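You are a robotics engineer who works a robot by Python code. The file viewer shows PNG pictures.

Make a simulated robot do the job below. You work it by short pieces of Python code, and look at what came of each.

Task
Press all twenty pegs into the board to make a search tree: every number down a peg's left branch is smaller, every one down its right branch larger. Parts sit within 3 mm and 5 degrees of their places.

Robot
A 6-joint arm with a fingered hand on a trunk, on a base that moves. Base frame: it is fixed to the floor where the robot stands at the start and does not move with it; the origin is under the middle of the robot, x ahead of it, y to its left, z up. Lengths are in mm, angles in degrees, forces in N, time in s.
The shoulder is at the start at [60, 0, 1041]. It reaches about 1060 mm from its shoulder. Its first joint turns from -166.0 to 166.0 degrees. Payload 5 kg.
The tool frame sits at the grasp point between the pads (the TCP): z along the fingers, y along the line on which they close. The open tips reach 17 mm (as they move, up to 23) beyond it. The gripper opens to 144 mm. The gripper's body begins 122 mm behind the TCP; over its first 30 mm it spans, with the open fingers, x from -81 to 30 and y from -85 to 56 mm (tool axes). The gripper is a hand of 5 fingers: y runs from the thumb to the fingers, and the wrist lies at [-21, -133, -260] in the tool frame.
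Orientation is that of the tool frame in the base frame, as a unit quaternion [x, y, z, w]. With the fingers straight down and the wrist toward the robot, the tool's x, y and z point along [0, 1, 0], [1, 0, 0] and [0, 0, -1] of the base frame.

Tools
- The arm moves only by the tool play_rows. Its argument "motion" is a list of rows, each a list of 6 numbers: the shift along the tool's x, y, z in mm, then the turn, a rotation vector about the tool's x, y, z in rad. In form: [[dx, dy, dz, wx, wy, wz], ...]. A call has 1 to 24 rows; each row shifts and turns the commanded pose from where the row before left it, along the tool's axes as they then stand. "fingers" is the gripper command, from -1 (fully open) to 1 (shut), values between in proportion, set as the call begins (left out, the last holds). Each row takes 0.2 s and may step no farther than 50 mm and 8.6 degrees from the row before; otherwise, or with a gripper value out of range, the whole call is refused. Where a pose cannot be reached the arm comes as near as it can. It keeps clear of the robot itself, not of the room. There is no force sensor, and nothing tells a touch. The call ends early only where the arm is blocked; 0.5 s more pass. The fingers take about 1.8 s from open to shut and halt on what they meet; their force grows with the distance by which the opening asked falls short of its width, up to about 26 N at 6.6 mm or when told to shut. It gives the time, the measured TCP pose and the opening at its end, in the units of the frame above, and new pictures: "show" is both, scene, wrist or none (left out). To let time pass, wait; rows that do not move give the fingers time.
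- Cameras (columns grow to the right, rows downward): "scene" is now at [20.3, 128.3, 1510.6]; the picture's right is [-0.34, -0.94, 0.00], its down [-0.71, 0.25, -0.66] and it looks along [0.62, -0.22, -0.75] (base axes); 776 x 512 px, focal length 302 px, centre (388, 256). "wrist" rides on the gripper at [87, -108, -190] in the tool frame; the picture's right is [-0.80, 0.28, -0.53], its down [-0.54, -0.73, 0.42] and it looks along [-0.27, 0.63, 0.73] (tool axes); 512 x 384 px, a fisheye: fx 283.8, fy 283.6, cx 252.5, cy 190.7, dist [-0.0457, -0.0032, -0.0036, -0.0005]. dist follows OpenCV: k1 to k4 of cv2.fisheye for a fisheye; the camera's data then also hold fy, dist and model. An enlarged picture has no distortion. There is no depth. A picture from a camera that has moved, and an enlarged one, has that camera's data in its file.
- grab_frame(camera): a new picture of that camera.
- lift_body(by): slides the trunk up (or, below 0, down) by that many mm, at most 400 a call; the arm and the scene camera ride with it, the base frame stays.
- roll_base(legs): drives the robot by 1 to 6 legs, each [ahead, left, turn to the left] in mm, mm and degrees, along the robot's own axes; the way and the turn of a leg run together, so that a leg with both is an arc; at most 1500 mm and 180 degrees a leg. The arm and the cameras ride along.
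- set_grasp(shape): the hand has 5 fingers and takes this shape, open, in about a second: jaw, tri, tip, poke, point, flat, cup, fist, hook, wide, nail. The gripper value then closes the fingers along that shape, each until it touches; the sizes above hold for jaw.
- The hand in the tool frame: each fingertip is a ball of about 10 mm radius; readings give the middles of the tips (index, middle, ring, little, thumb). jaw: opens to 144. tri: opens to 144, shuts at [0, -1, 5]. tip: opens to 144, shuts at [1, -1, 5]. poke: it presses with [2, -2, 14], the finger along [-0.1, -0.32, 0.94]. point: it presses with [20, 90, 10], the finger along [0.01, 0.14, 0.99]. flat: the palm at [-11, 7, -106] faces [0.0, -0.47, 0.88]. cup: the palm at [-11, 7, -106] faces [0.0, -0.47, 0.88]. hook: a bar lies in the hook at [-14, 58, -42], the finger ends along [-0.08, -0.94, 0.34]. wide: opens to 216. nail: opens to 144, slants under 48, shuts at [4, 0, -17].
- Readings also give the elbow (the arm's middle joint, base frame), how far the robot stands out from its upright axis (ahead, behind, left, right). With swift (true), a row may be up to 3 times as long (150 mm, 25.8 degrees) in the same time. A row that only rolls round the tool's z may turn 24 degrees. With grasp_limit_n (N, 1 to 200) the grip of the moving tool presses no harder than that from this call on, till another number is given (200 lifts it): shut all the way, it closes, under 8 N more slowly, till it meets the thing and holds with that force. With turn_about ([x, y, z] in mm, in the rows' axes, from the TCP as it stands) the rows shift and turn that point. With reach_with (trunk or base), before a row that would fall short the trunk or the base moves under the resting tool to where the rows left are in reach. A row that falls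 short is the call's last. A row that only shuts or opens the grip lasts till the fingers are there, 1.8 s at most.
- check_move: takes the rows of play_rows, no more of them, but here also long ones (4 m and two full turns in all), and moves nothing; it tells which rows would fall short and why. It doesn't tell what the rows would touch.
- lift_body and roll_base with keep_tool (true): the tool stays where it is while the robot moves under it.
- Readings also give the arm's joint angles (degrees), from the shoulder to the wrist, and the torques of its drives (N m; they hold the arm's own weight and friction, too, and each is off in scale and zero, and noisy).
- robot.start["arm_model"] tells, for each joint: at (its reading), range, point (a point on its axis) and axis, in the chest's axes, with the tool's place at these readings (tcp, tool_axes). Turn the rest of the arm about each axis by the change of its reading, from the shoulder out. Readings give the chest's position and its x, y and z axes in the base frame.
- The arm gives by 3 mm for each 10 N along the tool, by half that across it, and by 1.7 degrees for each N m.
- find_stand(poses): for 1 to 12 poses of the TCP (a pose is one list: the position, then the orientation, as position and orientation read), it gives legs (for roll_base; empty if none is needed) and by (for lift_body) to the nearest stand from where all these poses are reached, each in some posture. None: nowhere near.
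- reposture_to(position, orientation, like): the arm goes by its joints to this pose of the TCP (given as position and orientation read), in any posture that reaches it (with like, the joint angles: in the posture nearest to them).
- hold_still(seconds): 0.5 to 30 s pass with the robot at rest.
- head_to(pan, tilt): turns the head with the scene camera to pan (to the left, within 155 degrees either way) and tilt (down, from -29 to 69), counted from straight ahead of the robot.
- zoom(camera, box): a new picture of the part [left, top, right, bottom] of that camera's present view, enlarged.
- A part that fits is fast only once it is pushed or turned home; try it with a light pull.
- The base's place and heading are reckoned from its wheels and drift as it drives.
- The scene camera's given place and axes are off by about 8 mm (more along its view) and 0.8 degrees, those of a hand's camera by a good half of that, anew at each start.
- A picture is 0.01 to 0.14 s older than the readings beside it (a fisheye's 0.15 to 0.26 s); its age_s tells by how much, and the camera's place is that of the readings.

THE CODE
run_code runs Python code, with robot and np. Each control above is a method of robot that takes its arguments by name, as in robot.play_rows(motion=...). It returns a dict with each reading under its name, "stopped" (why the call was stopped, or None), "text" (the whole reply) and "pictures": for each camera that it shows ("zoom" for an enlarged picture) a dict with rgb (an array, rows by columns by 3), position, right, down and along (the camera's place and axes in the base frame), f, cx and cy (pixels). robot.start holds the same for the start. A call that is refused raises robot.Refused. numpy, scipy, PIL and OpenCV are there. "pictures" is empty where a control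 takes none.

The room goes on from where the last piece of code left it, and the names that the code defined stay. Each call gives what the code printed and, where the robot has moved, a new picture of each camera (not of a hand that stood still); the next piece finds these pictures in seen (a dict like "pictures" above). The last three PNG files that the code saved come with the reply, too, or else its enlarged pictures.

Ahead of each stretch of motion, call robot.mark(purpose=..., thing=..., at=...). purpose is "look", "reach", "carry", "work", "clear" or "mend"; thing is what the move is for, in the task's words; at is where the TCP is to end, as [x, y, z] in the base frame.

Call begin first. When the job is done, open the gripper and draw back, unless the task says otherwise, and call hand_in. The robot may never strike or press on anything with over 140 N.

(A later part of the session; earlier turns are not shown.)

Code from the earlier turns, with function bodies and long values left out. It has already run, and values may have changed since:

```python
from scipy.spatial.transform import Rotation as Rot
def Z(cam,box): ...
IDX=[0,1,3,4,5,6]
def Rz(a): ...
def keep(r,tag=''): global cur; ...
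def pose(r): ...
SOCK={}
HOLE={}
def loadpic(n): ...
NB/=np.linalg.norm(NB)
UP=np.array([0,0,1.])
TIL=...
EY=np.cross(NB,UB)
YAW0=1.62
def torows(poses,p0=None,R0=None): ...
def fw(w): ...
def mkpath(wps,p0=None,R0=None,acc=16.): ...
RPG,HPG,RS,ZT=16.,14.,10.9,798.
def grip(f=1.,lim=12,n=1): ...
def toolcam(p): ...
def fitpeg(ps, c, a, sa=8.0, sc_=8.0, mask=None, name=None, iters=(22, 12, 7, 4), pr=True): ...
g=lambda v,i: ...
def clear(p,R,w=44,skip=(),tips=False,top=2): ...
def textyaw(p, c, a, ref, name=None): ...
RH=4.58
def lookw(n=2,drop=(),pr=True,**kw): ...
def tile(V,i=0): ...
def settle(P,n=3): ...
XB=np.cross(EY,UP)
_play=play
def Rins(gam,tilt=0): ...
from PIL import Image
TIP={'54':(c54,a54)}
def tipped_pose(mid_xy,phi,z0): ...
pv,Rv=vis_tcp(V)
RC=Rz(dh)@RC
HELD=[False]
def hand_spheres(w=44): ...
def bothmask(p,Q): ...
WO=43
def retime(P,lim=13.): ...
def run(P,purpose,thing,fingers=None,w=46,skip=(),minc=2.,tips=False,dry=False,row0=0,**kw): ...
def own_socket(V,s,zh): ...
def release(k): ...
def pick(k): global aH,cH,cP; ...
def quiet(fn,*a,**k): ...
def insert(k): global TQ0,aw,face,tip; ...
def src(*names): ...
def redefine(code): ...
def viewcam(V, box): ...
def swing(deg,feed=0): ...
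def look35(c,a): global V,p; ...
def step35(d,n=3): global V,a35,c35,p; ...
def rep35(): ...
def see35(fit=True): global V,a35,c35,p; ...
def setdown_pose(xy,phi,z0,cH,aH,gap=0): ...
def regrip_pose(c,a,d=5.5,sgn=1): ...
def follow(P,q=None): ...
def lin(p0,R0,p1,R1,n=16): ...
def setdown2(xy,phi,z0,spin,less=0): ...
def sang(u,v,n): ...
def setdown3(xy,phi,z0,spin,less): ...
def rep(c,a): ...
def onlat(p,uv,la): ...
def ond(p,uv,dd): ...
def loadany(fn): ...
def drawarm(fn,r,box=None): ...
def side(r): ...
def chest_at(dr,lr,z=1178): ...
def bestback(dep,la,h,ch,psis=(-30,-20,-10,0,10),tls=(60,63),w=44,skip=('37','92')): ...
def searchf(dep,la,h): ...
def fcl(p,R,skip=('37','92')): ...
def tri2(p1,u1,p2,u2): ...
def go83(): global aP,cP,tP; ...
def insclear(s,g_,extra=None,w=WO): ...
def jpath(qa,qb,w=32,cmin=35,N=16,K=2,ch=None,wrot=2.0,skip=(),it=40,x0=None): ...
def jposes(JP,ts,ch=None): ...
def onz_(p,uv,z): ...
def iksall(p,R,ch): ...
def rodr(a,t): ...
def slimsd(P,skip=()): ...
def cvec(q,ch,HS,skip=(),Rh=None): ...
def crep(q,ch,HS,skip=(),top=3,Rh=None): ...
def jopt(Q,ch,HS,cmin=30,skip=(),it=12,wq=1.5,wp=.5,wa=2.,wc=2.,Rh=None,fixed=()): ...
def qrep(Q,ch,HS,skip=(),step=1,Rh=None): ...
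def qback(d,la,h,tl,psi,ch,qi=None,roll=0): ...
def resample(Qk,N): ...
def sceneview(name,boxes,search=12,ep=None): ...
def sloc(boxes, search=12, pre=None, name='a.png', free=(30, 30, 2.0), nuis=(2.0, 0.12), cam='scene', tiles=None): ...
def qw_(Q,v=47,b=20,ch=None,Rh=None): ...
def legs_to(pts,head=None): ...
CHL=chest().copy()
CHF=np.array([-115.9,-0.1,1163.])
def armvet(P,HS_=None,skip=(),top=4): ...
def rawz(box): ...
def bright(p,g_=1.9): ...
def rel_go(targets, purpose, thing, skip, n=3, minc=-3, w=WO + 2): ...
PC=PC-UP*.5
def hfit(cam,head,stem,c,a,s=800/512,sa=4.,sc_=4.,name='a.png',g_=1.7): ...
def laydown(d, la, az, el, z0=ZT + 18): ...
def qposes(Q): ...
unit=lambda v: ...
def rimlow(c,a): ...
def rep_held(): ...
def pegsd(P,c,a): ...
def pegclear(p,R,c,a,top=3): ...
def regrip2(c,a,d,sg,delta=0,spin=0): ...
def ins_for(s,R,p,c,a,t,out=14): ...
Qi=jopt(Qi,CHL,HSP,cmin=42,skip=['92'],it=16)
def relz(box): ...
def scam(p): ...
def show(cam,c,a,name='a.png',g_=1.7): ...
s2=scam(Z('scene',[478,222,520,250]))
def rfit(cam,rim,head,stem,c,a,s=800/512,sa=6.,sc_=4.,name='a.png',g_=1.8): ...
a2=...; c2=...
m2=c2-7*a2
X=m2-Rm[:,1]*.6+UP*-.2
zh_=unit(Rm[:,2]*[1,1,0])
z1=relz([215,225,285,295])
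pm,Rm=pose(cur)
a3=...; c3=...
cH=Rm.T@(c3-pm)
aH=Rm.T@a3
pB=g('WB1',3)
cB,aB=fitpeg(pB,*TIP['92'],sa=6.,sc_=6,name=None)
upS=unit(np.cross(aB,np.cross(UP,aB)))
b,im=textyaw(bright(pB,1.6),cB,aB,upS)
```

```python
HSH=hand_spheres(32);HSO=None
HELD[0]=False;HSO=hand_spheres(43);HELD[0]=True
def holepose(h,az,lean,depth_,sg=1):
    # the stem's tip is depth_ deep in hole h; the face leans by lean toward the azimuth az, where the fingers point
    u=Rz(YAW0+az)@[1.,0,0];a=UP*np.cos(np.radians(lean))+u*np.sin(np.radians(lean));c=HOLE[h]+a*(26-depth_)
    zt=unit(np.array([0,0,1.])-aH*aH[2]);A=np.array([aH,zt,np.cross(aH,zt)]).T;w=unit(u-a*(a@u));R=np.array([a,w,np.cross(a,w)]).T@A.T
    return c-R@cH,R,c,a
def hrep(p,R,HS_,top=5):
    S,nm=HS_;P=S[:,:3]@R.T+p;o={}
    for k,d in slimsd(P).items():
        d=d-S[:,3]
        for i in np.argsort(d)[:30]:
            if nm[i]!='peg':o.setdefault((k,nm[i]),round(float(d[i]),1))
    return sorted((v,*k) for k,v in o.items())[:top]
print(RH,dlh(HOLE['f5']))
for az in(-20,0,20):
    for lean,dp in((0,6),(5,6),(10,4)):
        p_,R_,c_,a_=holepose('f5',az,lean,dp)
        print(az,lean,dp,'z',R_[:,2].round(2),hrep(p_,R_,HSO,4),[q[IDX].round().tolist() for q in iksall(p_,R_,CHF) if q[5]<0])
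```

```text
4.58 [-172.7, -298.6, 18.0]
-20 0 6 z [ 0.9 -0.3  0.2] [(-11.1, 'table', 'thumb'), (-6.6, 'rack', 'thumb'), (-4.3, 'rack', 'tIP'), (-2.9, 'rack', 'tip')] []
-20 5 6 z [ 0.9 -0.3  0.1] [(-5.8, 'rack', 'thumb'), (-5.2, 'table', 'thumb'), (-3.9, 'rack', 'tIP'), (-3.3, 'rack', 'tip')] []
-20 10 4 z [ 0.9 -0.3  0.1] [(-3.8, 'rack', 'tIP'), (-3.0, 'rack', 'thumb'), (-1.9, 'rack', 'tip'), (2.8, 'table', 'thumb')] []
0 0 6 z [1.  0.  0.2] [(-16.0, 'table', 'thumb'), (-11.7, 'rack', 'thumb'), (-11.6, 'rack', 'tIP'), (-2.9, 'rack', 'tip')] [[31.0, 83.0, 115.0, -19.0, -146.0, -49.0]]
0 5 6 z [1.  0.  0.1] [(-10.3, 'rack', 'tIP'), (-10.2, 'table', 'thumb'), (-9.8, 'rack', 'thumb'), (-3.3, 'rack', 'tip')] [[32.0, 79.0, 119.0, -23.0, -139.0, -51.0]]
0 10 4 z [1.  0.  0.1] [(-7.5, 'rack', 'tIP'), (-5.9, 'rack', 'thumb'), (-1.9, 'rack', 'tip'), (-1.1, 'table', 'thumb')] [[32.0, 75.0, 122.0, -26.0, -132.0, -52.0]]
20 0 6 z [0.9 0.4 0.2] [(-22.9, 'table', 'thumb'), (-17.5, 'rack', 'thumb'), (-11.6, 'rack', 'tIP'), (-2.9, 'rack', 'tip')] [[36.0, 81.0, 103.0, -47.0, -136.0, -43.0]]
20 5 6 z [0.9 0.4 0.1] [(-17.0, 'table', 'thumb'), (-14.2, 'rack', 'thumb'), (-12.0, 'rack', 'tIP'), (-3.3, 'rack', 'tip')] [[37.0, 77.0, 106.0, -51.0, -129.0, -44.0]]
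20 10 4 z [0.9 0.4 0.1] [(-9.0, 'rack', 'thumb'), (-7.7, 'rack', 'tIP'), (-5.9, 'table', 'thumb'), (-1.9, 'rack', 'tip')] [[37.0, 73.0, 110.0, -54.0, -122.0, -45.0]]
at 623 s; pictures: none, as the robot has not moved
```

```python
c37,a37=TIP['37'];upS=unit(np.cross(a37,np.cross(UP,a37)));b,im=textyaw(s2,c37,a37,upS);T37=Rot.from_rotvec(a37*np.radians(b[1])).as_matrix()@upS;print('37 text',b[1])
def laydown2(d,la,az,spin,el=46.7,z0=ZT+18):
    p,R,c,a=laydown(d,la,az,el,z0);Q=Rot.from_rotvec(a*np.radians(spin)).as_matrix();return c+Q@(p-c),Q@R,c,a
for sp in(0,-10,-20,-25):
    p_,R_,c_,a_=laydown2(-140,-205,-95,sp);print(sp,hrep(p_,R_,HSO,4),[round((p_+R_@np.array(t))[2]-ZT-18,1) for t in([-.2,31.3,5],[-.3,-33.5,4])],R_[:,2].round(2))
def best_q(p,R,ch,skip=(),HS_=None):
    return [(q[IDX].round().astype(int).tolist(),[c for c in crep(q,ch,HSO,skip,top=6) if c[2] not in('tip','nail')][:1]) for q in iksall(p,R,ch) if q[5]<0]
for dr,lr in((-715,-285),(-690,-345)):
    ch=chest_at(dr,lr,1164);print('STAND',dr,lr)
    for az in(-95,-115):
        p_,R_,c_,a_=laydown2(-140,-205,az,-18);print(' lay',az,best_q(p_,R_,ch))
    for az in(-100,-70,-40):
        c_,a_=tipped_pose(D3(-140,-205,0)[:2],np.radians(YAW0+az),ZT+18);print(' regrip',az,best_q(*regrip2(c_,a_,6,-1,0),ch))
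    for g_ in(-45,0):
        R_=Rins(g_);print(' RRRR',g_,best_q(SOCK['RRRR']+NB*14-R_@np.array([0,-1,3.5]),R_,ch))
    for dl in(12,20):
        p_,R_=regrip2(c37,a37,6,1,dl);print(' 37',dl,best_q(p_,R_,ch,['37']),best_q(*ins_for('LR',R_,p_,c37,a37,T37)[:2],ch))
```

```text
37 text 117.81709770671218
0 [(-1.2, 'rack', 'tip'), (3.0, 'rack', 'nail'), (6.5, 'rack', 'thumb'), (7.6, 'rack', 'tIP')] [np.float64(20.3), np.float64(12.4)] [-0.1 -0.9 -0.5]
-10 [(2.8, 'rack', 'tip'), (7.6, 'rack', 'nail'), (8.8, 'rack', 'idx'), (10.6, 'rack', 'iDIP')] [np.float64(16.9), np.float64(16.6)] [-0.3 -0.8 -0.5]
-20 [(2.2, 'rack', 'tip'), (4.9, 'rack', 'idx'), (5.4, 'rack', 'iDIP'), (5.4, 'rack', 'nail')] [np.float64(13.6), np.float64(20.6)] [-0.4 -0.8 -0.5]
-25 [(0.7, 'rack', 'tip'), (2.8, 'rack', 'iDIP'), (3.1, 'rack', 'idx'), (3.8, 'rack', 'nail')] [np.float64(12.0), np.float64(22.6)] [-0.5 -0.8 -0.4]
STAND -715 -285
 lay -95 [([-36, 62, 82, 150, -98, -80], [(18, 'pegs', 'idx')])]
 lay -115 []
 regrip -100 [([13, 39, 131, -38, -56, 82], [(10, 'rack', 'little')])]
 regrip -70 [([16, 47, 110, -80, -63, 103], [(10, 'rack', 'little')])]
 regrip -40 [([12, 58, 84, -100, -84, 120], [(-10, 'pegs', 'little')])]
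 RRRR -45 [([32, 54, 112, 15, -83, 62], [(34, 'pegs', 'mid')])]
 RRRR 0 [([42, 60, 100, -18, -93, 42], [(33, 'pegs', 'mid')])]
 37 12 [([-3, 47, 95, 155, -80, -60], [(35, 'pegs', 'cam')])] [([-6, 44, 119, 39, -91, 53], [(26, 'pegs', 'mid')])]
 37 20 [([-2, 42, 103, 149, -70, -57], [(51, 'rack', 'iPIP')])] [([-1, 47, 118, 31, -97, 63], [(21, 'pegs', 'ring')])]
STAND -690 -345
 lay -95 [([-42, 64, 78, 157, -104, -78], [(18, 'pegs', 'idx')])]
 lay -115 []
 regrip -100 [([3, 38, 137, -25, -59, 77], [(10, 'rack', 'little')])]
 regrip -70 [([10, 44, 117, -72, -60, 97], [(10, 'rack', 'little')])]
 regrip -40 [([7, 54, 93, -97, -78, 115], [(-10, 'pegs', 'little')])]
 RRRR -45 [([27, 52, 120, 23, -91, 63], [(34, 'pegs', 'mid')])]
 RRRR 0 [([39, 57, 111, -11, -100, 39], [(33, 'pegs', 'mid')])]
 37 12 [([-9, 45, 100, 159, -81, -55], [(35, 'pegs', 'cam')])] [([-14, 43, 122, 48, -94, 53], [(26, 'pegs', 'mid')])]
 37 20 [([-8, 40, 108, 153, -71, -51], [(51, 'rack', 'iPIP')])] [([-10, 46, 121, 41, -101, 63], [(21, 'pegs', 'ring')])]
at 623 s; pictures: none, as the robot has not moved
```

```python
for la in(-203,-266):
    for az in(-100,-115,-130):
        p_,R_,c_,a_=laydown2(-150,la,az,-20);sol=[q for q in iksall(p_,R_,CHL) if q[5]<0]
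        print(la,az,[(q[IDX].round().astype(int).tolist(),[c for c in crep(q,CHL,HSO,top=7) if c[2] not in('tip','nail')][:2]) for q in sol])
for la in(-203,-266):
  for az in(-110,-85,-60,-45):
    c_,a_=tipped_pose(D3(-150,la,0)[:2],np.radians(YAW0+az),ZT+18);p_,R_=regrip2(c_,a_,6,-1,0,12)
    print(' regrip',la,az,[(q[IDX].round().astype(int).tolist(),[c for c in allclear(p_,R_,q,CHF,46,top=6) if c[2] not in('tip','nail')][:3]) for q in iksall(p_,R_,CHF) if q[5]<0])
```

```text
-203 -100 [([141, 44, 130, -41, -74, -52], [(17, 'rack', 'iPIP'), (19, 'pegs', 'idx')])]
-203 -115 [([132, 43, 136, -14, -77, -56], [(8, 'pegs', 'idx'), (10, 'pegs', 'back')])]
-203 -130 [([120, 43, 138, 14, -79, -56], [(-9, 'board', 'cam'), (-4, 'pegs', 'cam')])]
-266 -100 [([134, 46, 124, -38, -70, -49], [(15, 'rack', 'cam'), (19, 'pegs', 'idx')])]
-266 -115 [([125, 45, 129, -11, -70, -55], [(8, 'pegs', 'idx'), (10, 'pegs', 'back')])]
-266 -130 [([114, 44, 130, 16, -70, -58], [(-20, 'pegs', 'cam'), (-9, 'board', 'cam')])]
 regrip -203 -110 [([12, 41, 136, -24, -68, 71], [(7.2, 'rack', 'peg'), (25.2, 'table', 'peg'), (84.2, 't37', 'back')])]
 regrip -203 -85 [([18, 46, 119, -63, -67, 86], [(7.2, 'rack', 'peg'), (25.2, 'table', 'peg'), (65.3, 't37', 'heel')])]
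 regrip -203 -60 [([16, 54, 99, -87, -79, 103], [(7.2, 'rack', 'peg'), (23.2, 'sLRRL', 'little'), (23.7, 'sLRRR', 'little')])]
 regrip -203 -45 [([14, 60, 85, -95, -90, 112], [(2.3, 'sLRRL', 'little'), (7.2, 'rack', 'peg'), (23.8, 'sLRRR', 'back')])]
 regrip -266 -110 [([22, 42, 133, -36, -67, 74], [(7.2, 'rack', 'peg'), (25.2, 'table', 'peg'), (38.9, 't37', 'little')])]
 regrip -266 -85 [([26, 47, 115, -71, -69, 90], [(7.2, 'rack', 'peg'), (25.2, 'table', 'peg'), (33.5, 't37', 'heel')])]
 regrip -266 -60 [([23, 56, 94, -92, -83, 106], [(7.2, 'rack', 'peg'), (25.2, 'table', 'peg'), (29.0, 'sRLLR', 'back')])]
 regrip -266 -45 [([19, 62, 80, -97, -96, 114], [(2.4, 'sLRRR', 'little'), (7.2, 'rack', 'peg'), (23.8, 'sRLLR', 'back')])]
at 623 s; pictures: none, as the robot has not moved
```

```python
TIP.pop('92');DP=pm-PC
pL,RL,cL,aL=laydown2(-155,-266,-108,-20);qL,e=fastik(pL+UP*24,RL,CHL,[130,45,0,127,-24,-70,-52])
zh_=unit(Rm[:,2]*[1,1,0]);qc=np.array(cur['joint angles'],float)
p1=PC+UP*17-zh_*32+EY*4;q1,e=fastik(p1+DP,RC,CHL,qc)
Qr_=Qi[::-1][1:18];Qo=resample([q1,*Qr_,qL],26);Qo=jopt(Qo,CHL,HSH,cmin=42,it=16);qrep(Qo,CHL,HSH)
P=mkpath([(PC+UP*5-zh_*4,RC,6,2),(p1,RC,16,0)],acc=8.);armvet(P,HSH)
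run(P,'carry','peg 92',w=32,minc=-3)
zh=toolcam(Z('wrist',[215,225,285,295]));print(cur['fingertips'][0],cur['fingertips'][4]);show(zh,cH,aH)
```

```text
[92.0, -477.0, 34.0] tilt 62 [72.0, 72.0, 63.0, 116.0, -74.0, -101.0] [(19, 'table', 'peg'), (26, 'gusR', 'idx'), (27, 'gusR', 'mid')]
[108.0, -483.0, 58.0] tilt 63 [71.0, 66.0, 73.0, 106.0, -71.0, -97.0] [(32, 'board', 'little'), (34, 'gusR', 'mid'), (34, 'gusR', 'idx')]
[127.0, -487.0, 82.0] tilt 64 [70.0, 60.0, 81.0, 97.0, -67.0, -92.0] [(36, 'board', 'little'), (38, 'gusR', 'iPIP'), (38, 'gusR', 'idx')]
[148.0, -490.0, 108.0] tilt 64 [69.0, 55.0, 88.0, 87.0, -65.0, -88.0] [(39, 'board', 'little'), (41, 'wall', 'wrist'), (42, 'gusR', 'iPIP')]
[172.0, -492.0, 136.0] tilt 64 [69.0, 50.0, 94.0, 79.0, -63.0, -83.0] [(41, 'wall', 'wrist'), (42, 'board', 'little'), (47, 'gusR', 'iDIP')]
[198.0, -493.0, 166.0] tilt 64 [68.0, 45.0, 99.0, 72.0, -61.0, -79.0] [(41, 'wall', 'wrist'), (43, 'board', 'little'), (50, 'gusR', 'iDIP')]
[223.0, -492.0, 198.0] tilt 64 [68.0, 41.0, 103.0, 65.0, -59.0, -74.0] [(41, 'board', 'little'), (42, 'wall', 'wrist'), (56, 'gusR', 'nail')]
[243.0, -491.0, 233.0] tilt 63 [67.0, 36.0, 106.0, 59.0, -57.0, -68.0] [(43, 'board', 'little'), (46, 'wall', 'wrist'), (61, 'board', 'tip')]
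[259.0, -489.0, 269.0] tilt 61 [68.0, 31.0, 109.0, 54.0, -55.0, -63.0] [(47, 'wall', 'cam'), (51, 'board', 'heel'), (54, 'board', 'tip')]
[270.0, -486.0, 304.0] tilt 60 [68.0, 26.0, 111.0, 49.0, -52.0, -57.0] [(44, 'board', 'tip'), (45, 'wall', 'cam'), (64, 'board', 'heel')]
[272.0, -481.0, 337.0] tilt 59 [70.0, 21.0, 113.0, 43.0, -49.0, -52.0] [(40, 'board', 'tip'), (50, 'wall', 'cam'), (74, 'wall', 'idx')]
[262.0, -475.0, 366.0] tilt 58 [72.0, 17.0, 115.0, 38.0, -46.0, -47.0] [(40, 'board', 'tip'), (65, 'wall', 'cam'), (85, 'board', 'wrist')]
[238.0, -468.0, 385.0] tilt 57 [75.0, 13.0, 117.0, 32.0, -43.0, -43.0] [(40, 'board', 'tip'), (86, 'board', 'heel'), (89, 'wall', 'cam')]
[206.0, -460.0, 395.0] tilt 56 [79.0, 10.0, 119.0, 27.0, -40.0, -39.0] [(41, 'board', 'tip'), (85, 'board', 'heel'), (88, 'pegs', 'tip')]
[168.0, -450.0, 395.0] tilt 55 [83.0, 8.0, 120.0, 21.0, -37.0, -36.0] [(55, 'board', 'tip'), (72, 'board', 'cam'), (75, 'pegs', 'tip')]
[128.0, -439.0, 389.0] tilt 53 [87.0, 6.0, 122.0, 15.0, -35.0, -33.0] [(54, 'board', 'cam'), (71, 'pegs', 'tip'), (74, 'board', 'peg')]
[86.0, -427.0, 378.0] tilt 52 [92.0, 5.0, 123.0, 10.0, -33.0, -31.0] [(41, 'board', 'cam'), (83, 'pegs', 'peg'), (86, 'pegs', 'cam')]
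[45.0, -414.0, 361.0] tilt 52 [96.0, 6.0, 125.0, 4.0, -32.0, -30.0] [(41, 'board', 'cam'), (60, 'pegs', 'cam'), (96, 'pegs', 'peg')]
[6.0, -400.0, 337.0] tilt 53 [100.0, 7.0, 126.0, -2.0, -33.0, -30.0] [(40, 'pegs', 'cam'), (56, 'board', 'cam'), (109, 'pegs', 'thumb')]
[-28.0, -385.0, 306.0] tilt 55 [104.0, 9.0, 128.0, -7.0, -36.0, -32.0] [(40, 'pegs', 'cam'), (68, 'board', 'cam'), (102, 'pegs', 'idx')]
[-57.0, -368.0, 269.0] tilt 57 [108.0, 12.0, 129.0, -12.0, -40.0, -34.0] [(47, 'pegs', 'cam'), (75, 'board', 'cam'), (90, 'pegs', 'idx')]
[-81.0, -351.0, 228.0] tilt 58 [112.0, 17.0, 130.0, -15.0, -46.0, -37.0] [(52, 'pegs', 'cam'), (79, 'pegs', 'idx'), (80, 'board', 'cam')]
[-103.0, -332.0, 186.0] tilt 60 [116.0, 22.0, 131.0, -18.0, -51.0, -40.0] [(55, 'pegs', 'cam'), (66, 'pegs', 'idx'), (83, 'board', 'cam')]
[-123.0, -311.0, 143.0] tilt 61 [121.0, 28.0, 131.0, -21.0, -57.0, -44.0] [(54, 'pegs', 'idx'), (56, 'pegs', 'cam'), (82, 'board', 'idx')]
[-141.0, -289.0, 101.0] tilt 62 [125.0, 34.0, 130.0, -24.0, -62.0, -47.0] [(41, 'pegs', 'idx'), (44, 'pegs', 'back'), (67, 'rack', 'peg')]
[-158.0, -266.0, 58.0] tilt 63 [130.0, 41.0, 128.0, -26.0, -67.0, -51.0] [(25, 'rack', 'peg'), (29, 'pegs', 'idx'), (32, 'pegs', 'back')]
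arm+hand [(5.5, 'table', 'peg', 0), (12.4, 'board', 'little', 0), (13.4, 'table', 'cam', 0), (14.1, 'board', 'fore', 0)]
5 rows; ik err 0.0 max dq [1. 0. 0. 1. 1. 0.] min|J6| 72 end [  72.   72.   63.  116.  -74. -101.] 
   clear [(5.5, 'table', 'peg', 0), (12.4, 'board', 'little', 0), (25.4, 'gusR', 'idx', 1)]
t 624.5 pos [ 701.4 -164.8  834.3] err [0.2 0.7 0.2] ang 0.39 open 29.8 q [  72.   72.   63.  116.  -75. -101.] chest z 1164.3
[0.3, 23.6, 5.9] [-0.3, -23.5, 4.5]
at 625 s; pictures: scene, wrist, a.png
```

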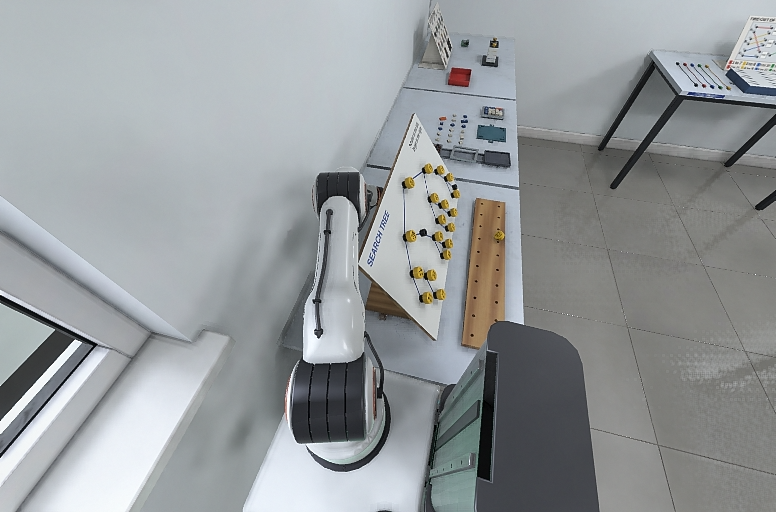

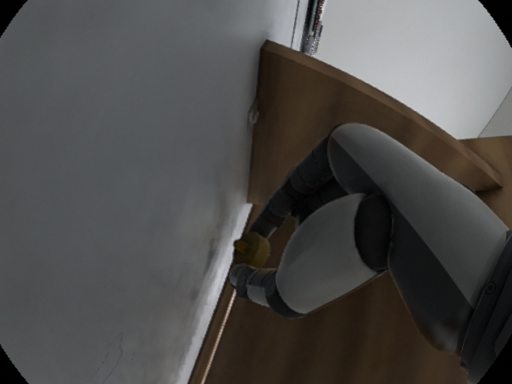

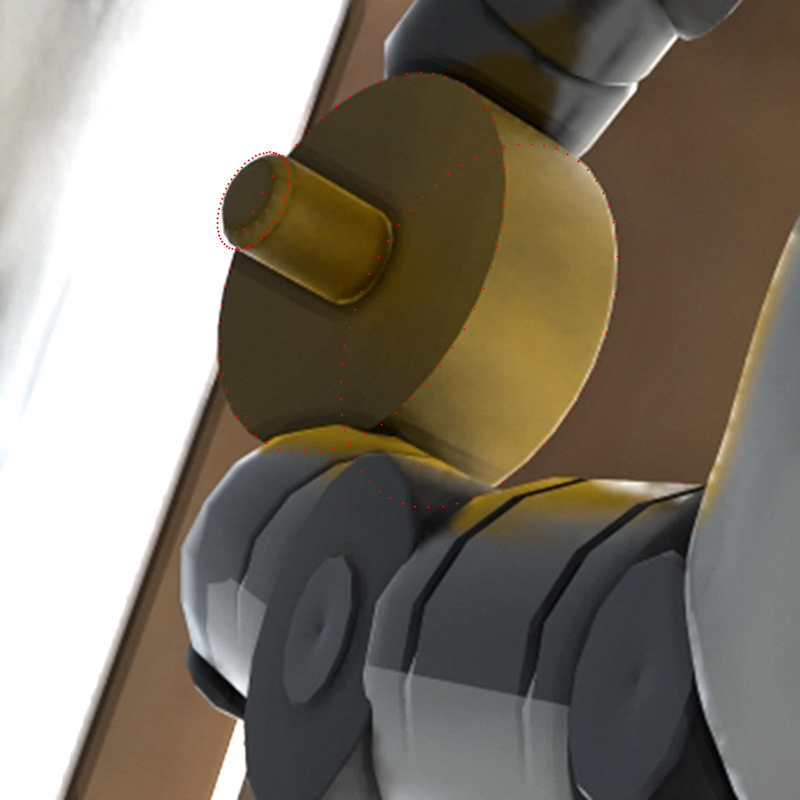

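```python
for az in(-130,-160,-190):
    c_,a_=tipped_pose(D3(-150,-258,0)[:2],np.radians(YAW0+az),ZT+18);p_,R_=regrip2(c_,a_,6,1,0)
    print(' regrip',az,[(q[IDX].round().astype(int).tolist(),[c for c in crep(q,CHF,HSO,top=6) if c[2] not in('tip','nail')][:2]) for q in iksall(p_,R_,CHF) if q[5]<0])
pL,RL,cL,aL=laydown2(-146,-268,-115,-5);qL0,e=fastik(pL,RL,CHL,Qo[-1]);print(qL0[IDX].round(),crep(qL0,CHL,HSO,top=7))
qL,e=fastik(pL+UP*24,RL,CHL,Qo[-1]);Qo[-1]=qL;Qo=jopt(Qo,CHL,HSH,cmin=42,it=8)
DP=np.array([-.5,0,2.])
W=qw_(Qo[2:-1:2],36,22)+qw_(Qo[-1:],20,0);P=settle(retime(mkpath(W,acc=10.)));o=armvet(P,HSH,top=7)
cm=robot.check_move(motion=torows([(w[0],w[1]) for w in W]+[(pL-DP,RL)]));print(cm['text'][:200])
```

```text
regrip -130 [([18, 47, 102, -106, -86, -4], [(43, 'rack', 'iPIP'), (58, 'table', 'iPIP')])]
 regrip -160 [([19, 38, 123, -84, -66, -16], [(40, 'rack', 'iPIP'), (58, 'table', 'iPIP')])]
 regrip -190 [([11, 32, 139, -41, -57, -33], [(40, 'rack', 'iPIP'), (58, 'table', 'iPIP')])]
[135.  48. 123. -35. -76. -39.] [(1, 'rack', 'tip'), (6, 'rack', 'cam'), (19, 'table', 'tip'), (24, 'table', 'cam'), (25, 'pegs', 'idx'), (28, 'pegs', 'back'), (53, 'board', 'idx')]
arm+hand [(23.7, 'table', 'peg', 0), (25.1, 'rack', 'peg', 35), (27.8, 'gusR', 'idx', 0), (28.5, 'gusR', 'mid', 0), (29.8, 'board', 'little', 0), (30.2, 'table', 'cam', 0), (30.4, 'rack', 'cam', 32)]
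every row is in reach
fingertips at the last pose, as now bent (base frame): [[478.0, 28.0, 836.0], [491.0, 104.0, 887.0], [484.0, 105.0, 913.0], [481.0, 104.0, 931.0], [439.0, 55.0, 833.0]]
at 625 s; pictures: scene, wrist
```

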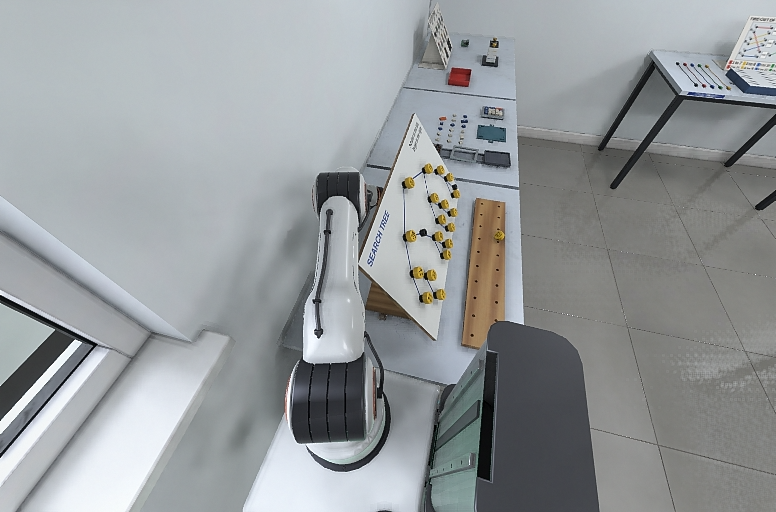

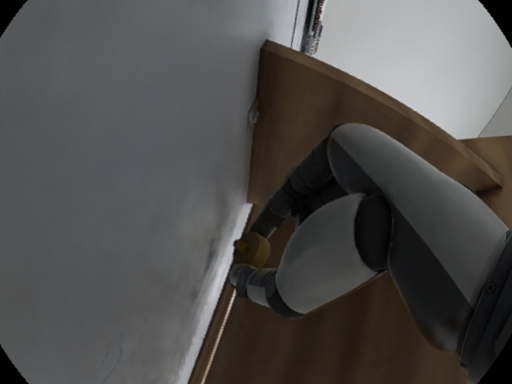

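```python
run(P,'carry','peg 92',w=32,minc=12)
V=lookw(3,first=((205,205,305,305),));print(cur['fingertips'][0],cur['fingertips'][4])
zh=toolcam(loadpic(TIL[V['name']][0]));cH2,aH2=fitpeg(zh,cH,aH,mask=bothmask,name='a.png',sa=3,sc_=1.5,iters=(10,6,4));rep_held()
```

```text
36 rows; ik err 0.0 max dq [4. 5. 7. 8. 5. 5.] min|J6| 30 end [135.  44. 125. -36. -74. -37.] 
   clear [(23.7, 'table', 'peg', 0), (25.1, 'rack', 'peg', 32), (27.8, 'gusR', 'idx', 0), (29.8, 'board', 'little', 0)]
t 628.7 pos [ 707.3 -113.4 1180.4] err [ 0.5 -1.7  0. ] ang 0.36 open 28.5 q [ 90.   6. 122.  10. -31. -35.] chest z 1164.5
t 633.0 pos [450.9  41.6 860.8] err [-2.1  1.5  2.1] ang 0.39 open 28.5 q [135.  44. 125. -36. -74. -37.] chest z 1162.7
pnp 16 rms 0.41 [-2.22, -0.33, -0.16, -0.06, 0.0, 0.07] sd [0.13, 0.13, 0.16, 0.03, 0.03, 0.03]
vis [449.2  40.2 860.9] DP [-3.9  0.1  2.2] dR [0.16, -0.11, -0.18] ['hf5', 'hf6', 'hb2', 'hb3', 'hf3', 'hb4', 'hf4', 'hb5', 'hb6', 'hf2', 'sLR', 'qRLL', 'qR', 'qRL', 'qLRR', 'qLRRL']
[0.3, 23.6, 5.9] [-0.3, -23.5, 4.5]
peg face [-4.8  3.   4.8] mid [1.9 1.9 3.2] axis [-0.957, 0.166, 0.239] n 37 rms 0.37 sd [0.43, 0.31, 0.72, 0.83, 1.56]
mid [-148.1, -266.9, 58.2] el 46.5 az -115 rim over rack 24.2 stem tip 23.7 balls [np.float64(41.3), np.float64(39.2)]
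at 633 s; pictures: scene, wrist, a.png
```

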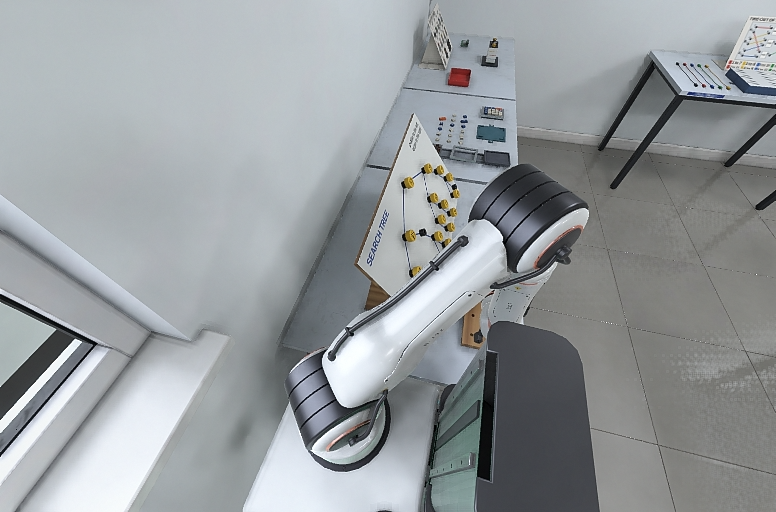

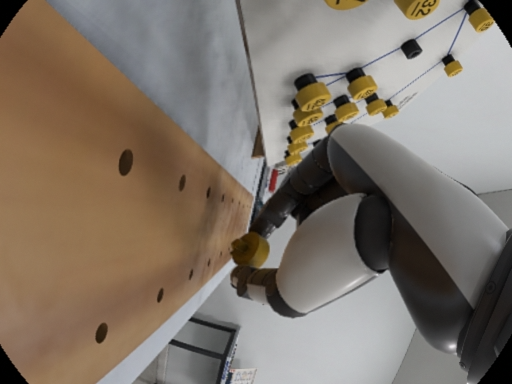

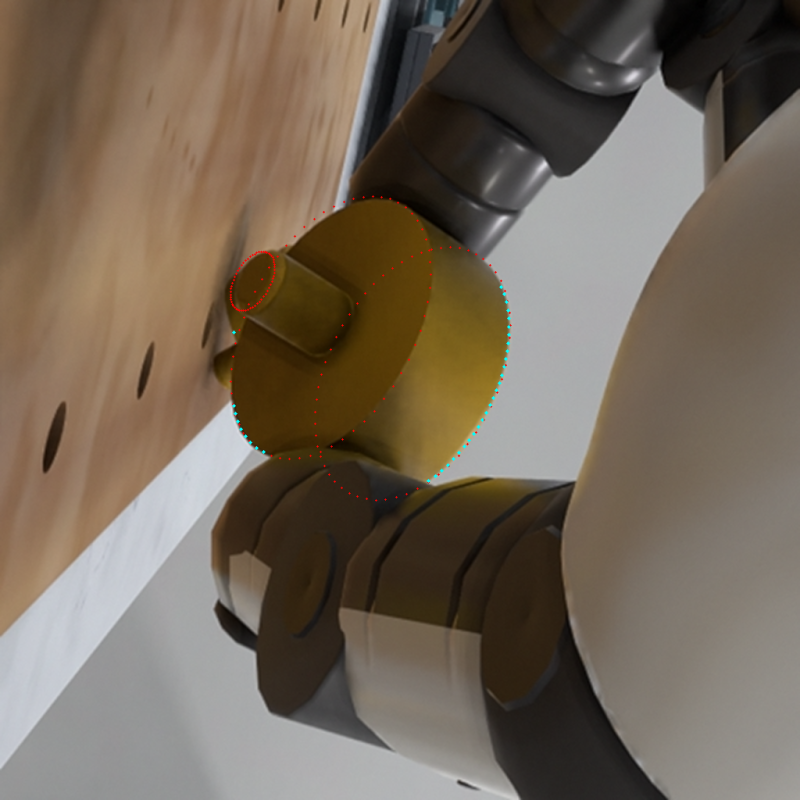

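```python
dz=24.2+.9
P=settle(mkpath([(PC-UP*(dz-7),RC,12,3),(PC-UP*dz,RC,4,0)],acc=8.));armvet(P,HSH)
print(robot.check_move(motion=torows([P[-1],(P[-1][0]-Rv[:,1]*20,RC)]))['text'][:120])
run(P,'carry','peg 92',w=32,minc=-4)
V=lookw(3,first=((205,205,305,305),));rep_held();show(toolcam(loadpic(TIL[V['name']][0])),cH,aH,g_=1.3)
```

```text
arm+hand [(0.2, 'rack', 'peg', 3), (5.6, 'rack', 'cam', 6), (18.2, 'table', 'peg', 3), (23.6, 'table', 'cam', 6)]
would fall short: row 2 (row 2: the arm would meet the robot's body; short by 12.0 mm and 0.0 degrees; the last pose is 
7 rows; ik err 0.0 max dq [0. 2. 1. 1. 1. 1.] min|J6| 74 end [135.  48. 123. -35. -76. -38.] 
   clear [(0.2, 'rack', 'peg', 3), (18.2, 'table', 'peg', 3), (46.6, 'sLRRL', 'idx', 3)]
t 634.5 pos [450.9  41.6 835.8] err [-2.1  1.5  2.2] ang 0.16 open 28.5 q [135.  48. 123. -35. -76. -39.] chest z 1162.7
pnp 13 rms 0.42 [0.28, -2.1, -0.68, 0.11, -0.14, 0.02] sd [0.15, 0.15, 0.14, 0.04, 0.03, 0.04]
vis [451.1  39.2 836.1] DP [-1.9 -0.9  2.5] dR [-0.0, -0.05, -0.08] ['hf4', 'hf5', 'hb2', 'hb3', 'hb4', 'hf2', 'hf3', 'sLR', 'qRLL', 'qR', 'qRL', 'qLRR', 'qLRRL']
mid [-146.2, -268.0, 33.4] el 46.7 az -115 rim over rack -0.6 stem tip -1.2 balls [np.float64(16.5), np.float64(15.1)]
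at 635 s; pictures: scene, wrist, a.png
```

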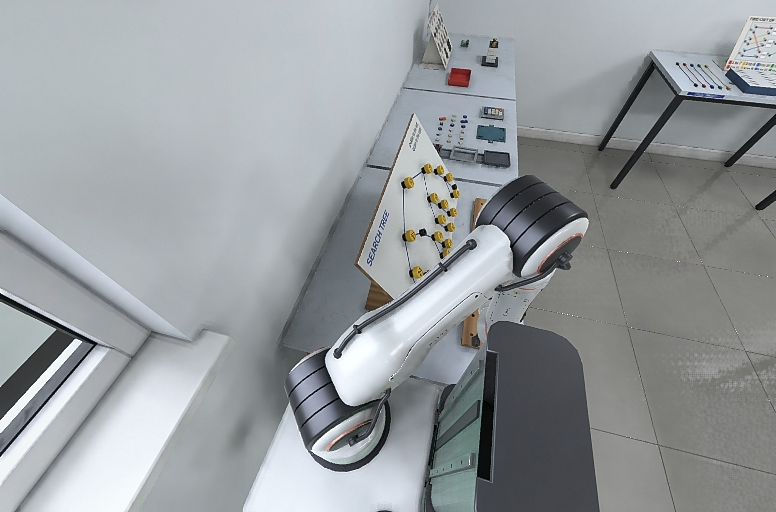

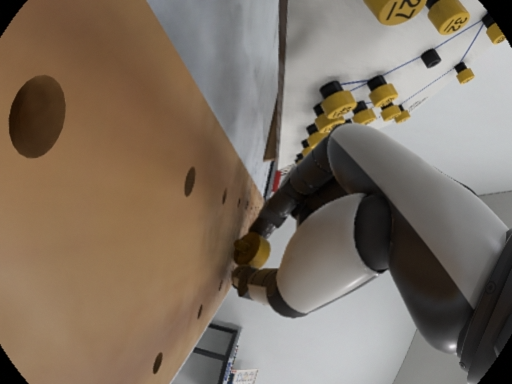

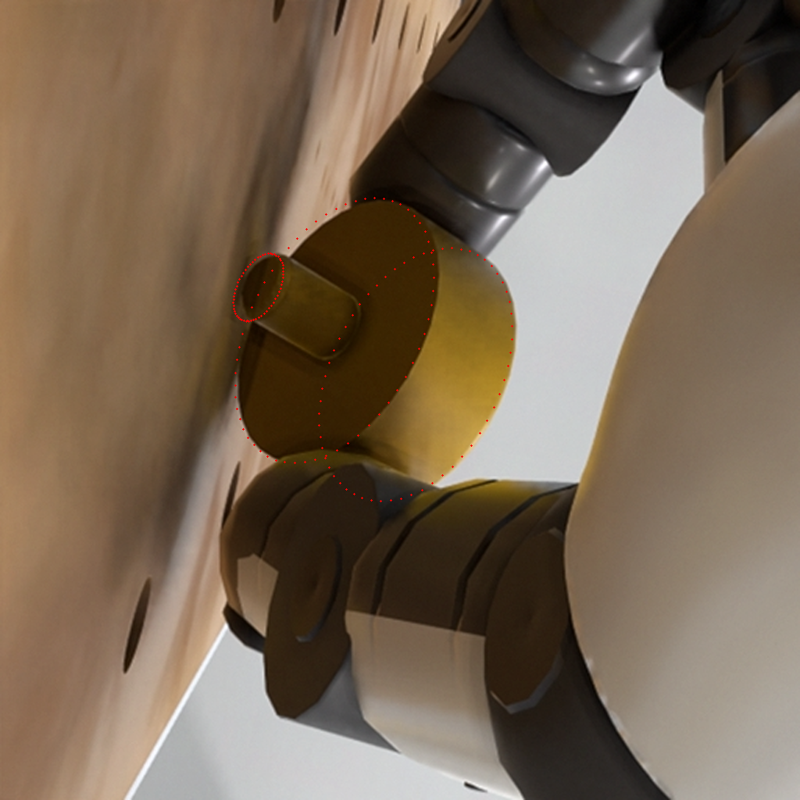

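```python
cW,aW=pv+Rv@cH+UP*.6,Rv@aH
mark('clear','peg 92',PC);_play([(PC+UP*.3,RC)]*5,fw(WO));HELD[0]=False
V=lookw(3,first=((210,215,295,300),));print(cur['fingertips'][0],cur['fingertips'][4]);show(tile(V),cW,aW,g_=1.5)
```

```text
t 636.5 pos [450.6  41.6 835.9] err [-2.4  1.5  2. ] ang 0.21 open 44.6 q [135.  48. 123. -35. -76. -39.] chest z 1162.7
pnp 11 rms 0.30 [0.03, -1.1, 0.32, -0.03, -0.14, 0.02] sd [0.15, 0.15, 0.15, 0.04, 0.03, 0.04]
vis [450.9  39.9 836. ] DP [-2.2 -0.2  2.1] dR [0.04, -0.08, -0.11] ['hf5', 'hb2', 'hb3', 'hf2', 'hf3', 'sLR', 'qRLL', 'qR', 'qRL', 'qLRR', 'qLRRL']
[-0.2, 31.6, 6.1] [0.0, -32.0, 4.8]
at 637 s; pictures: scene, wrist, a.png
```

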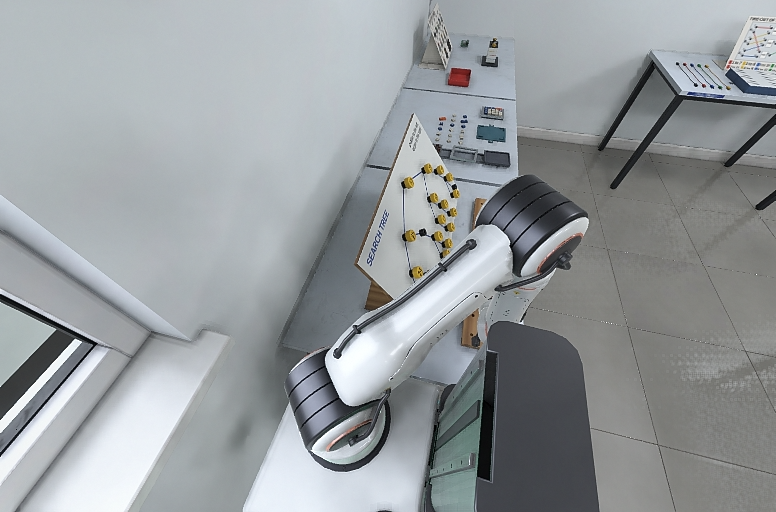

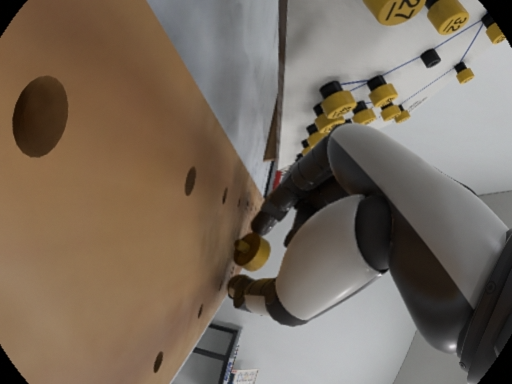

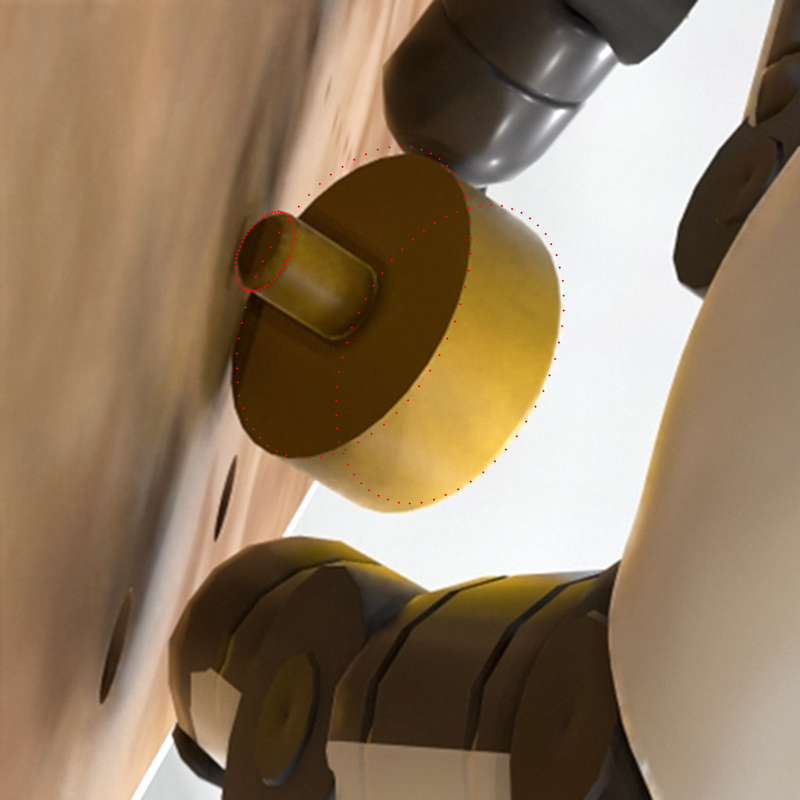

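```python
cR,aR=rfit(tile(V),[(410,155),(455,178),(470,240),(455,320),(410,390),(350,443),(290,457),(245,425),(233,375),(310,210),(360,170)],[(500,207),(545,245),(561,305),(545,385),(490,465),(390,512),(330,485)],[(300,220),(360,258),(262,298),(320,332),(280,213)],cW,aW,g_=1.5)
St=cR-26*aR;St[2]=ZT+18;bi=pv+Rv@np.array(cur['fingertips'][0]);bt=pv+Rv@np.array(cur['fingertips'][4])
u=unit(aR*[1,1,0]);w_=np.cross(u,UP)
print('index',np.round([(bi-St)@u,(bi-St)@w_,bi[2]-St[2]],1),'thumb',np.round([(bt-St)@u,(bt-St)@w_,bt[2]-St[2]],1))
def rolled(t):Q=Rz(-t);return St+Q@(cR-St),Q@aR
for fw_d in(0,.4,.8):
    o=[]
    for L in(6,10,14,18,22,26):
        b=bi+unit(w_+fw_d*u)*L+UP*L*.1
        t=next((t for t in range(0,150) if pegsd(b[None],*rolled(t))[0]>10.5),None);o.append((L,t,None if t is None else round(float(pegsd((bt+b-bi)[None],*rolled(t))[0]-11.5),1)))
    print(fw_d,o)
```

```text
mid [-147.2, -269.3, 33.9] tilt 43.1 az 59.4 [ 0.7  0.3 -1.   1.2 -0.3  0.3 -0.1 -0.   1.1 -1.  -0.4 -0.1  0.2 -0.4  0.1 -0.7  0.5 -0.5 -0.   0.6  0.6 -0.6 -0.3 -0.2 -0.3 -0.   0.5 -0.4] sd [0.1 0.7 0.1 0.3 0.3]
index [ 17.1 -29.   17.4] thumb [10.1 34.1 13.2]
0 [(6, 14, 9.6), (10, 33, 8.3), (14, 56, 9.2), (18, 78, 12.7), (22, 100, 17.0), (26, 119, 22.6)]
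0.4 [(6, 11, 9.8), (10, 24, 9.6), (14, 36, 11.0), (18, 47, 13.7), (22, 56, 17.3), (26, 62, 21.2)]
0.8 [(6, 6, 10.1), (10, 15, 10.6), (14, 22, 12.0), (18, 28, 14.4), (22, 32, 17.5), (26, 34, 21.1)]
at 637 s; pictures: a.png
```

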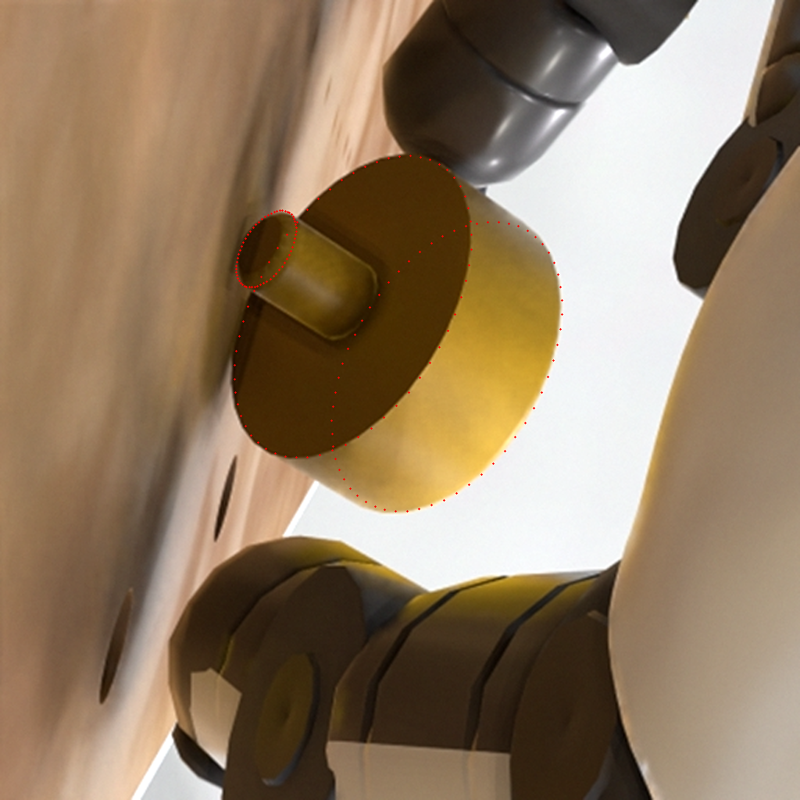

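```python
dv=unit(w_+.45*u)*16.5+UP*2.
Rn=Rz(-2.)@RC;pn=PC+dv+(RC-Rn)@np.array(cur['fingertips'][0])
cm=robot.check_move(motion=torows([(pn,Rn),(pn+UP*40,Rn)]));print(cm['text'][:150])
if 'every row' in cm['text']:
    P=settle(mkpath([(pn,Rn,3.,0)],acc=3.),2);armvet(P,HSO,top=3)
    run(P,'work','peg 92',w=44,minc=-4)
    V=lookw(3,first=((210,215,295,300),));show(tile(V),*rolled(40),g_=1.5)
```

```text
every row is in reach
fingertips at the last pose, as now bent (base frame): [[469.0, 26.0, 877.0], [469.0, 97.0, 921.0], [463.0, 99.0, 946.0], [461.0
arm+hand [(0.4, 'rack', 'tip', 0), (6.1, 'rack', 'cam', 0), (18.4, 'table', 'tip', 0)]
8 rows; ik err 0.0 max dq [0. 0. 0. 0. 0. 0.] min|J6| 75 end [135.  48. 123. -34. -75. -38.] 
   clear [(6.1, 'rack', 'cam', 0), (24.1, 'table', 'cam', 0), (46.4, 'sLRRL', 'idx', 0)]
t 638.2 pos [436.5  41.8 836.4] err [-0.9 -0.4  0.5] ang 0.24 open 44.7 q [135.  48. 122. -34. -75. -38.] chest z 1162.7
pnp 14 rms 0.37 [-1.41, -1.18, -0.47, -0.08, -0.06, 0.06] sd [0.14, 0.15, 0.15, 0.04, 0.03, 0.04]
vis [436.   40.9 837.1] DP [-1.4 -1.3  1.2] dR [0.17, -0.02, 0.11] ['hf4', 'hf5', 'hb2', 'hb3', 'hb4', 'hf2', 'hf3', 'sLR', 'qRLL', 'qR', 'qRL', 'qLRR', 'qLRRR', 'qLRRL']
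at 639 s; pictures: scene, wrist, a.png
```

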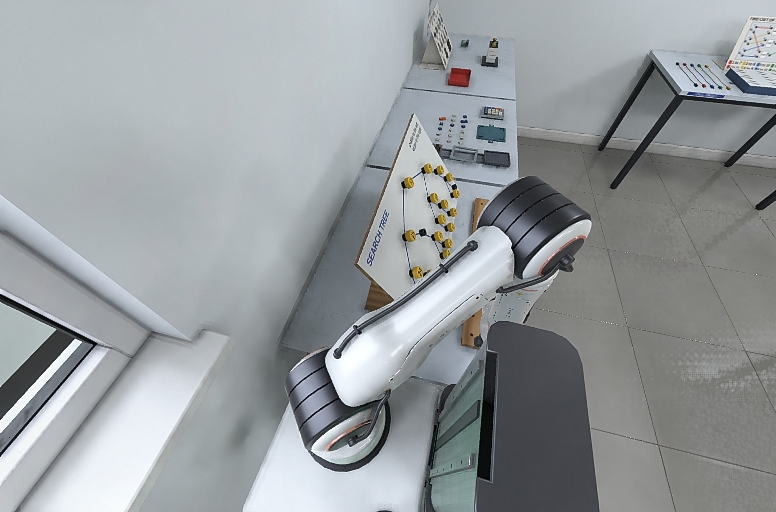

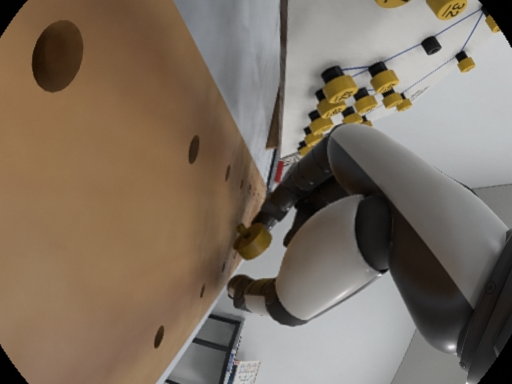

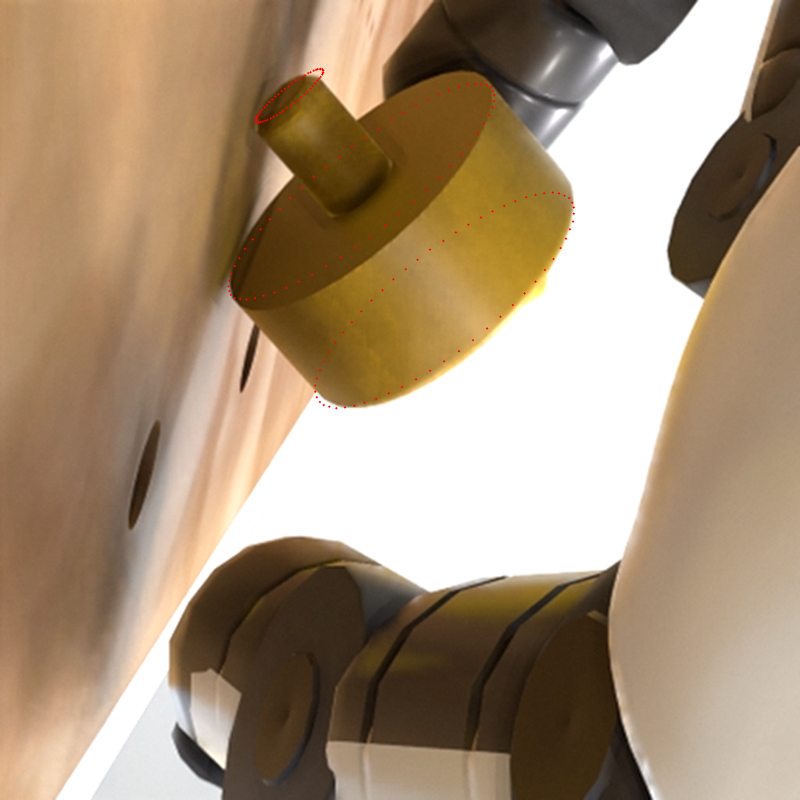

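```python
cR2,aR2=rfit(tile(V),[(460,71),(495,95),(475,150),(420,215),(340,275),(270,308),(232,290),(245,235),(292,178),(362,117),(410,85)],[(520,120),(560,178),(572,215),(555,260),(470,350),(400,395),(350,406),(320,395),(265,338)],[(330,92),(380,153),(268,138),(320,203)],*rolled(32),g_=1.5)
bi=pv+Rv@np.array(cur['fingertips'][0]);print('gap',pegsd(bi[None],cR2,aR2)-10.5,'stem tip moved',((cR2-26*aR2)-(cR-26*aR)).round(1))
S_,n_=HSO
for bk in(0,3,5):print(bk,[pegclear(pv+UP*h-unit(w_+.45*u)*bk*min(1,h/4),Rv,cR2,aR2,1) for h in(2,4,8,15,22,30)])
TIP['92']=(cR2.copy(),aR2.copy())
# front stand and the hover for 37
CHF=chest_at(-715,-275,1163.)
p37,R37=regrip2(c37,a37,6,1,16);qh=[q for q in iksall(p37-R37[:,2]*24,R37,CHF) if q[5]<0][0];print(qh[IDX].round(),crep(qh,CHF,HSO,['37']))
for up in(150,250):
  for bk in(0,100):
    q,e=fastik(p37+UP*up-XB*bk,R37,CHF,qh);print(up,bk,q[IDX].round(),round(e))
```

```text
mid [-152.5, -263.6, 33.7] tilt 43.8 az 29.0 [ 1.5  2.   0.9  0.2 -1.1  1.2 -1.1  0.1 -1.2 -0.6  1.8  1.4 -1.9  0.3  0.3 -1.5 -0.1 -0.2 -0.4  2.  -2.5 -2.7 -2.1 -0.7 -0.1  0.1 -0.1  0.   0.2] sd [0.1 0.7 0.1 0.2 0.3]
gap [0.] stem tip moved [-0.4  0.9 -0.1]
0 [[('tipI', 0.8)], [('tipI', 0.9)], [('tipI', 1.3)], [('tipI', 3.9)], [('tipI', 8.3)], [('tipI', 14.5)]]
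3 [[('tipI', 1.7)], [('tipI', 2.9)], [('tipI', 3.4)], [('tipI', 5.5)], [('tipI', 9.5)], [('tipI', 15.3)]]
5 [[('tipI', 2.3)], [('tipI', 4.2)], [('tipI', 4.9)], [('tipI', 6.8)], [('tipI', 10.5)], [('tipI', 16.0)]]
[ -1.  43.  98. 154. -77. -61.] [(26, 'rack', 'tip'), (44, 'table', 'tip'), (53, 'pegs', 'cam')]
150 0 [ -1.  29. 100. 161. -87. -67.] 0
150 100 [ -1.  15. 119. 157. -81. -64.] 0
250 0 [ -1.  21.  95. 164. -99. -71.] 24
250 100 [ -1.   6. 115. 164. -94. -69.] 4
at 639 s; pictures: a.png
```

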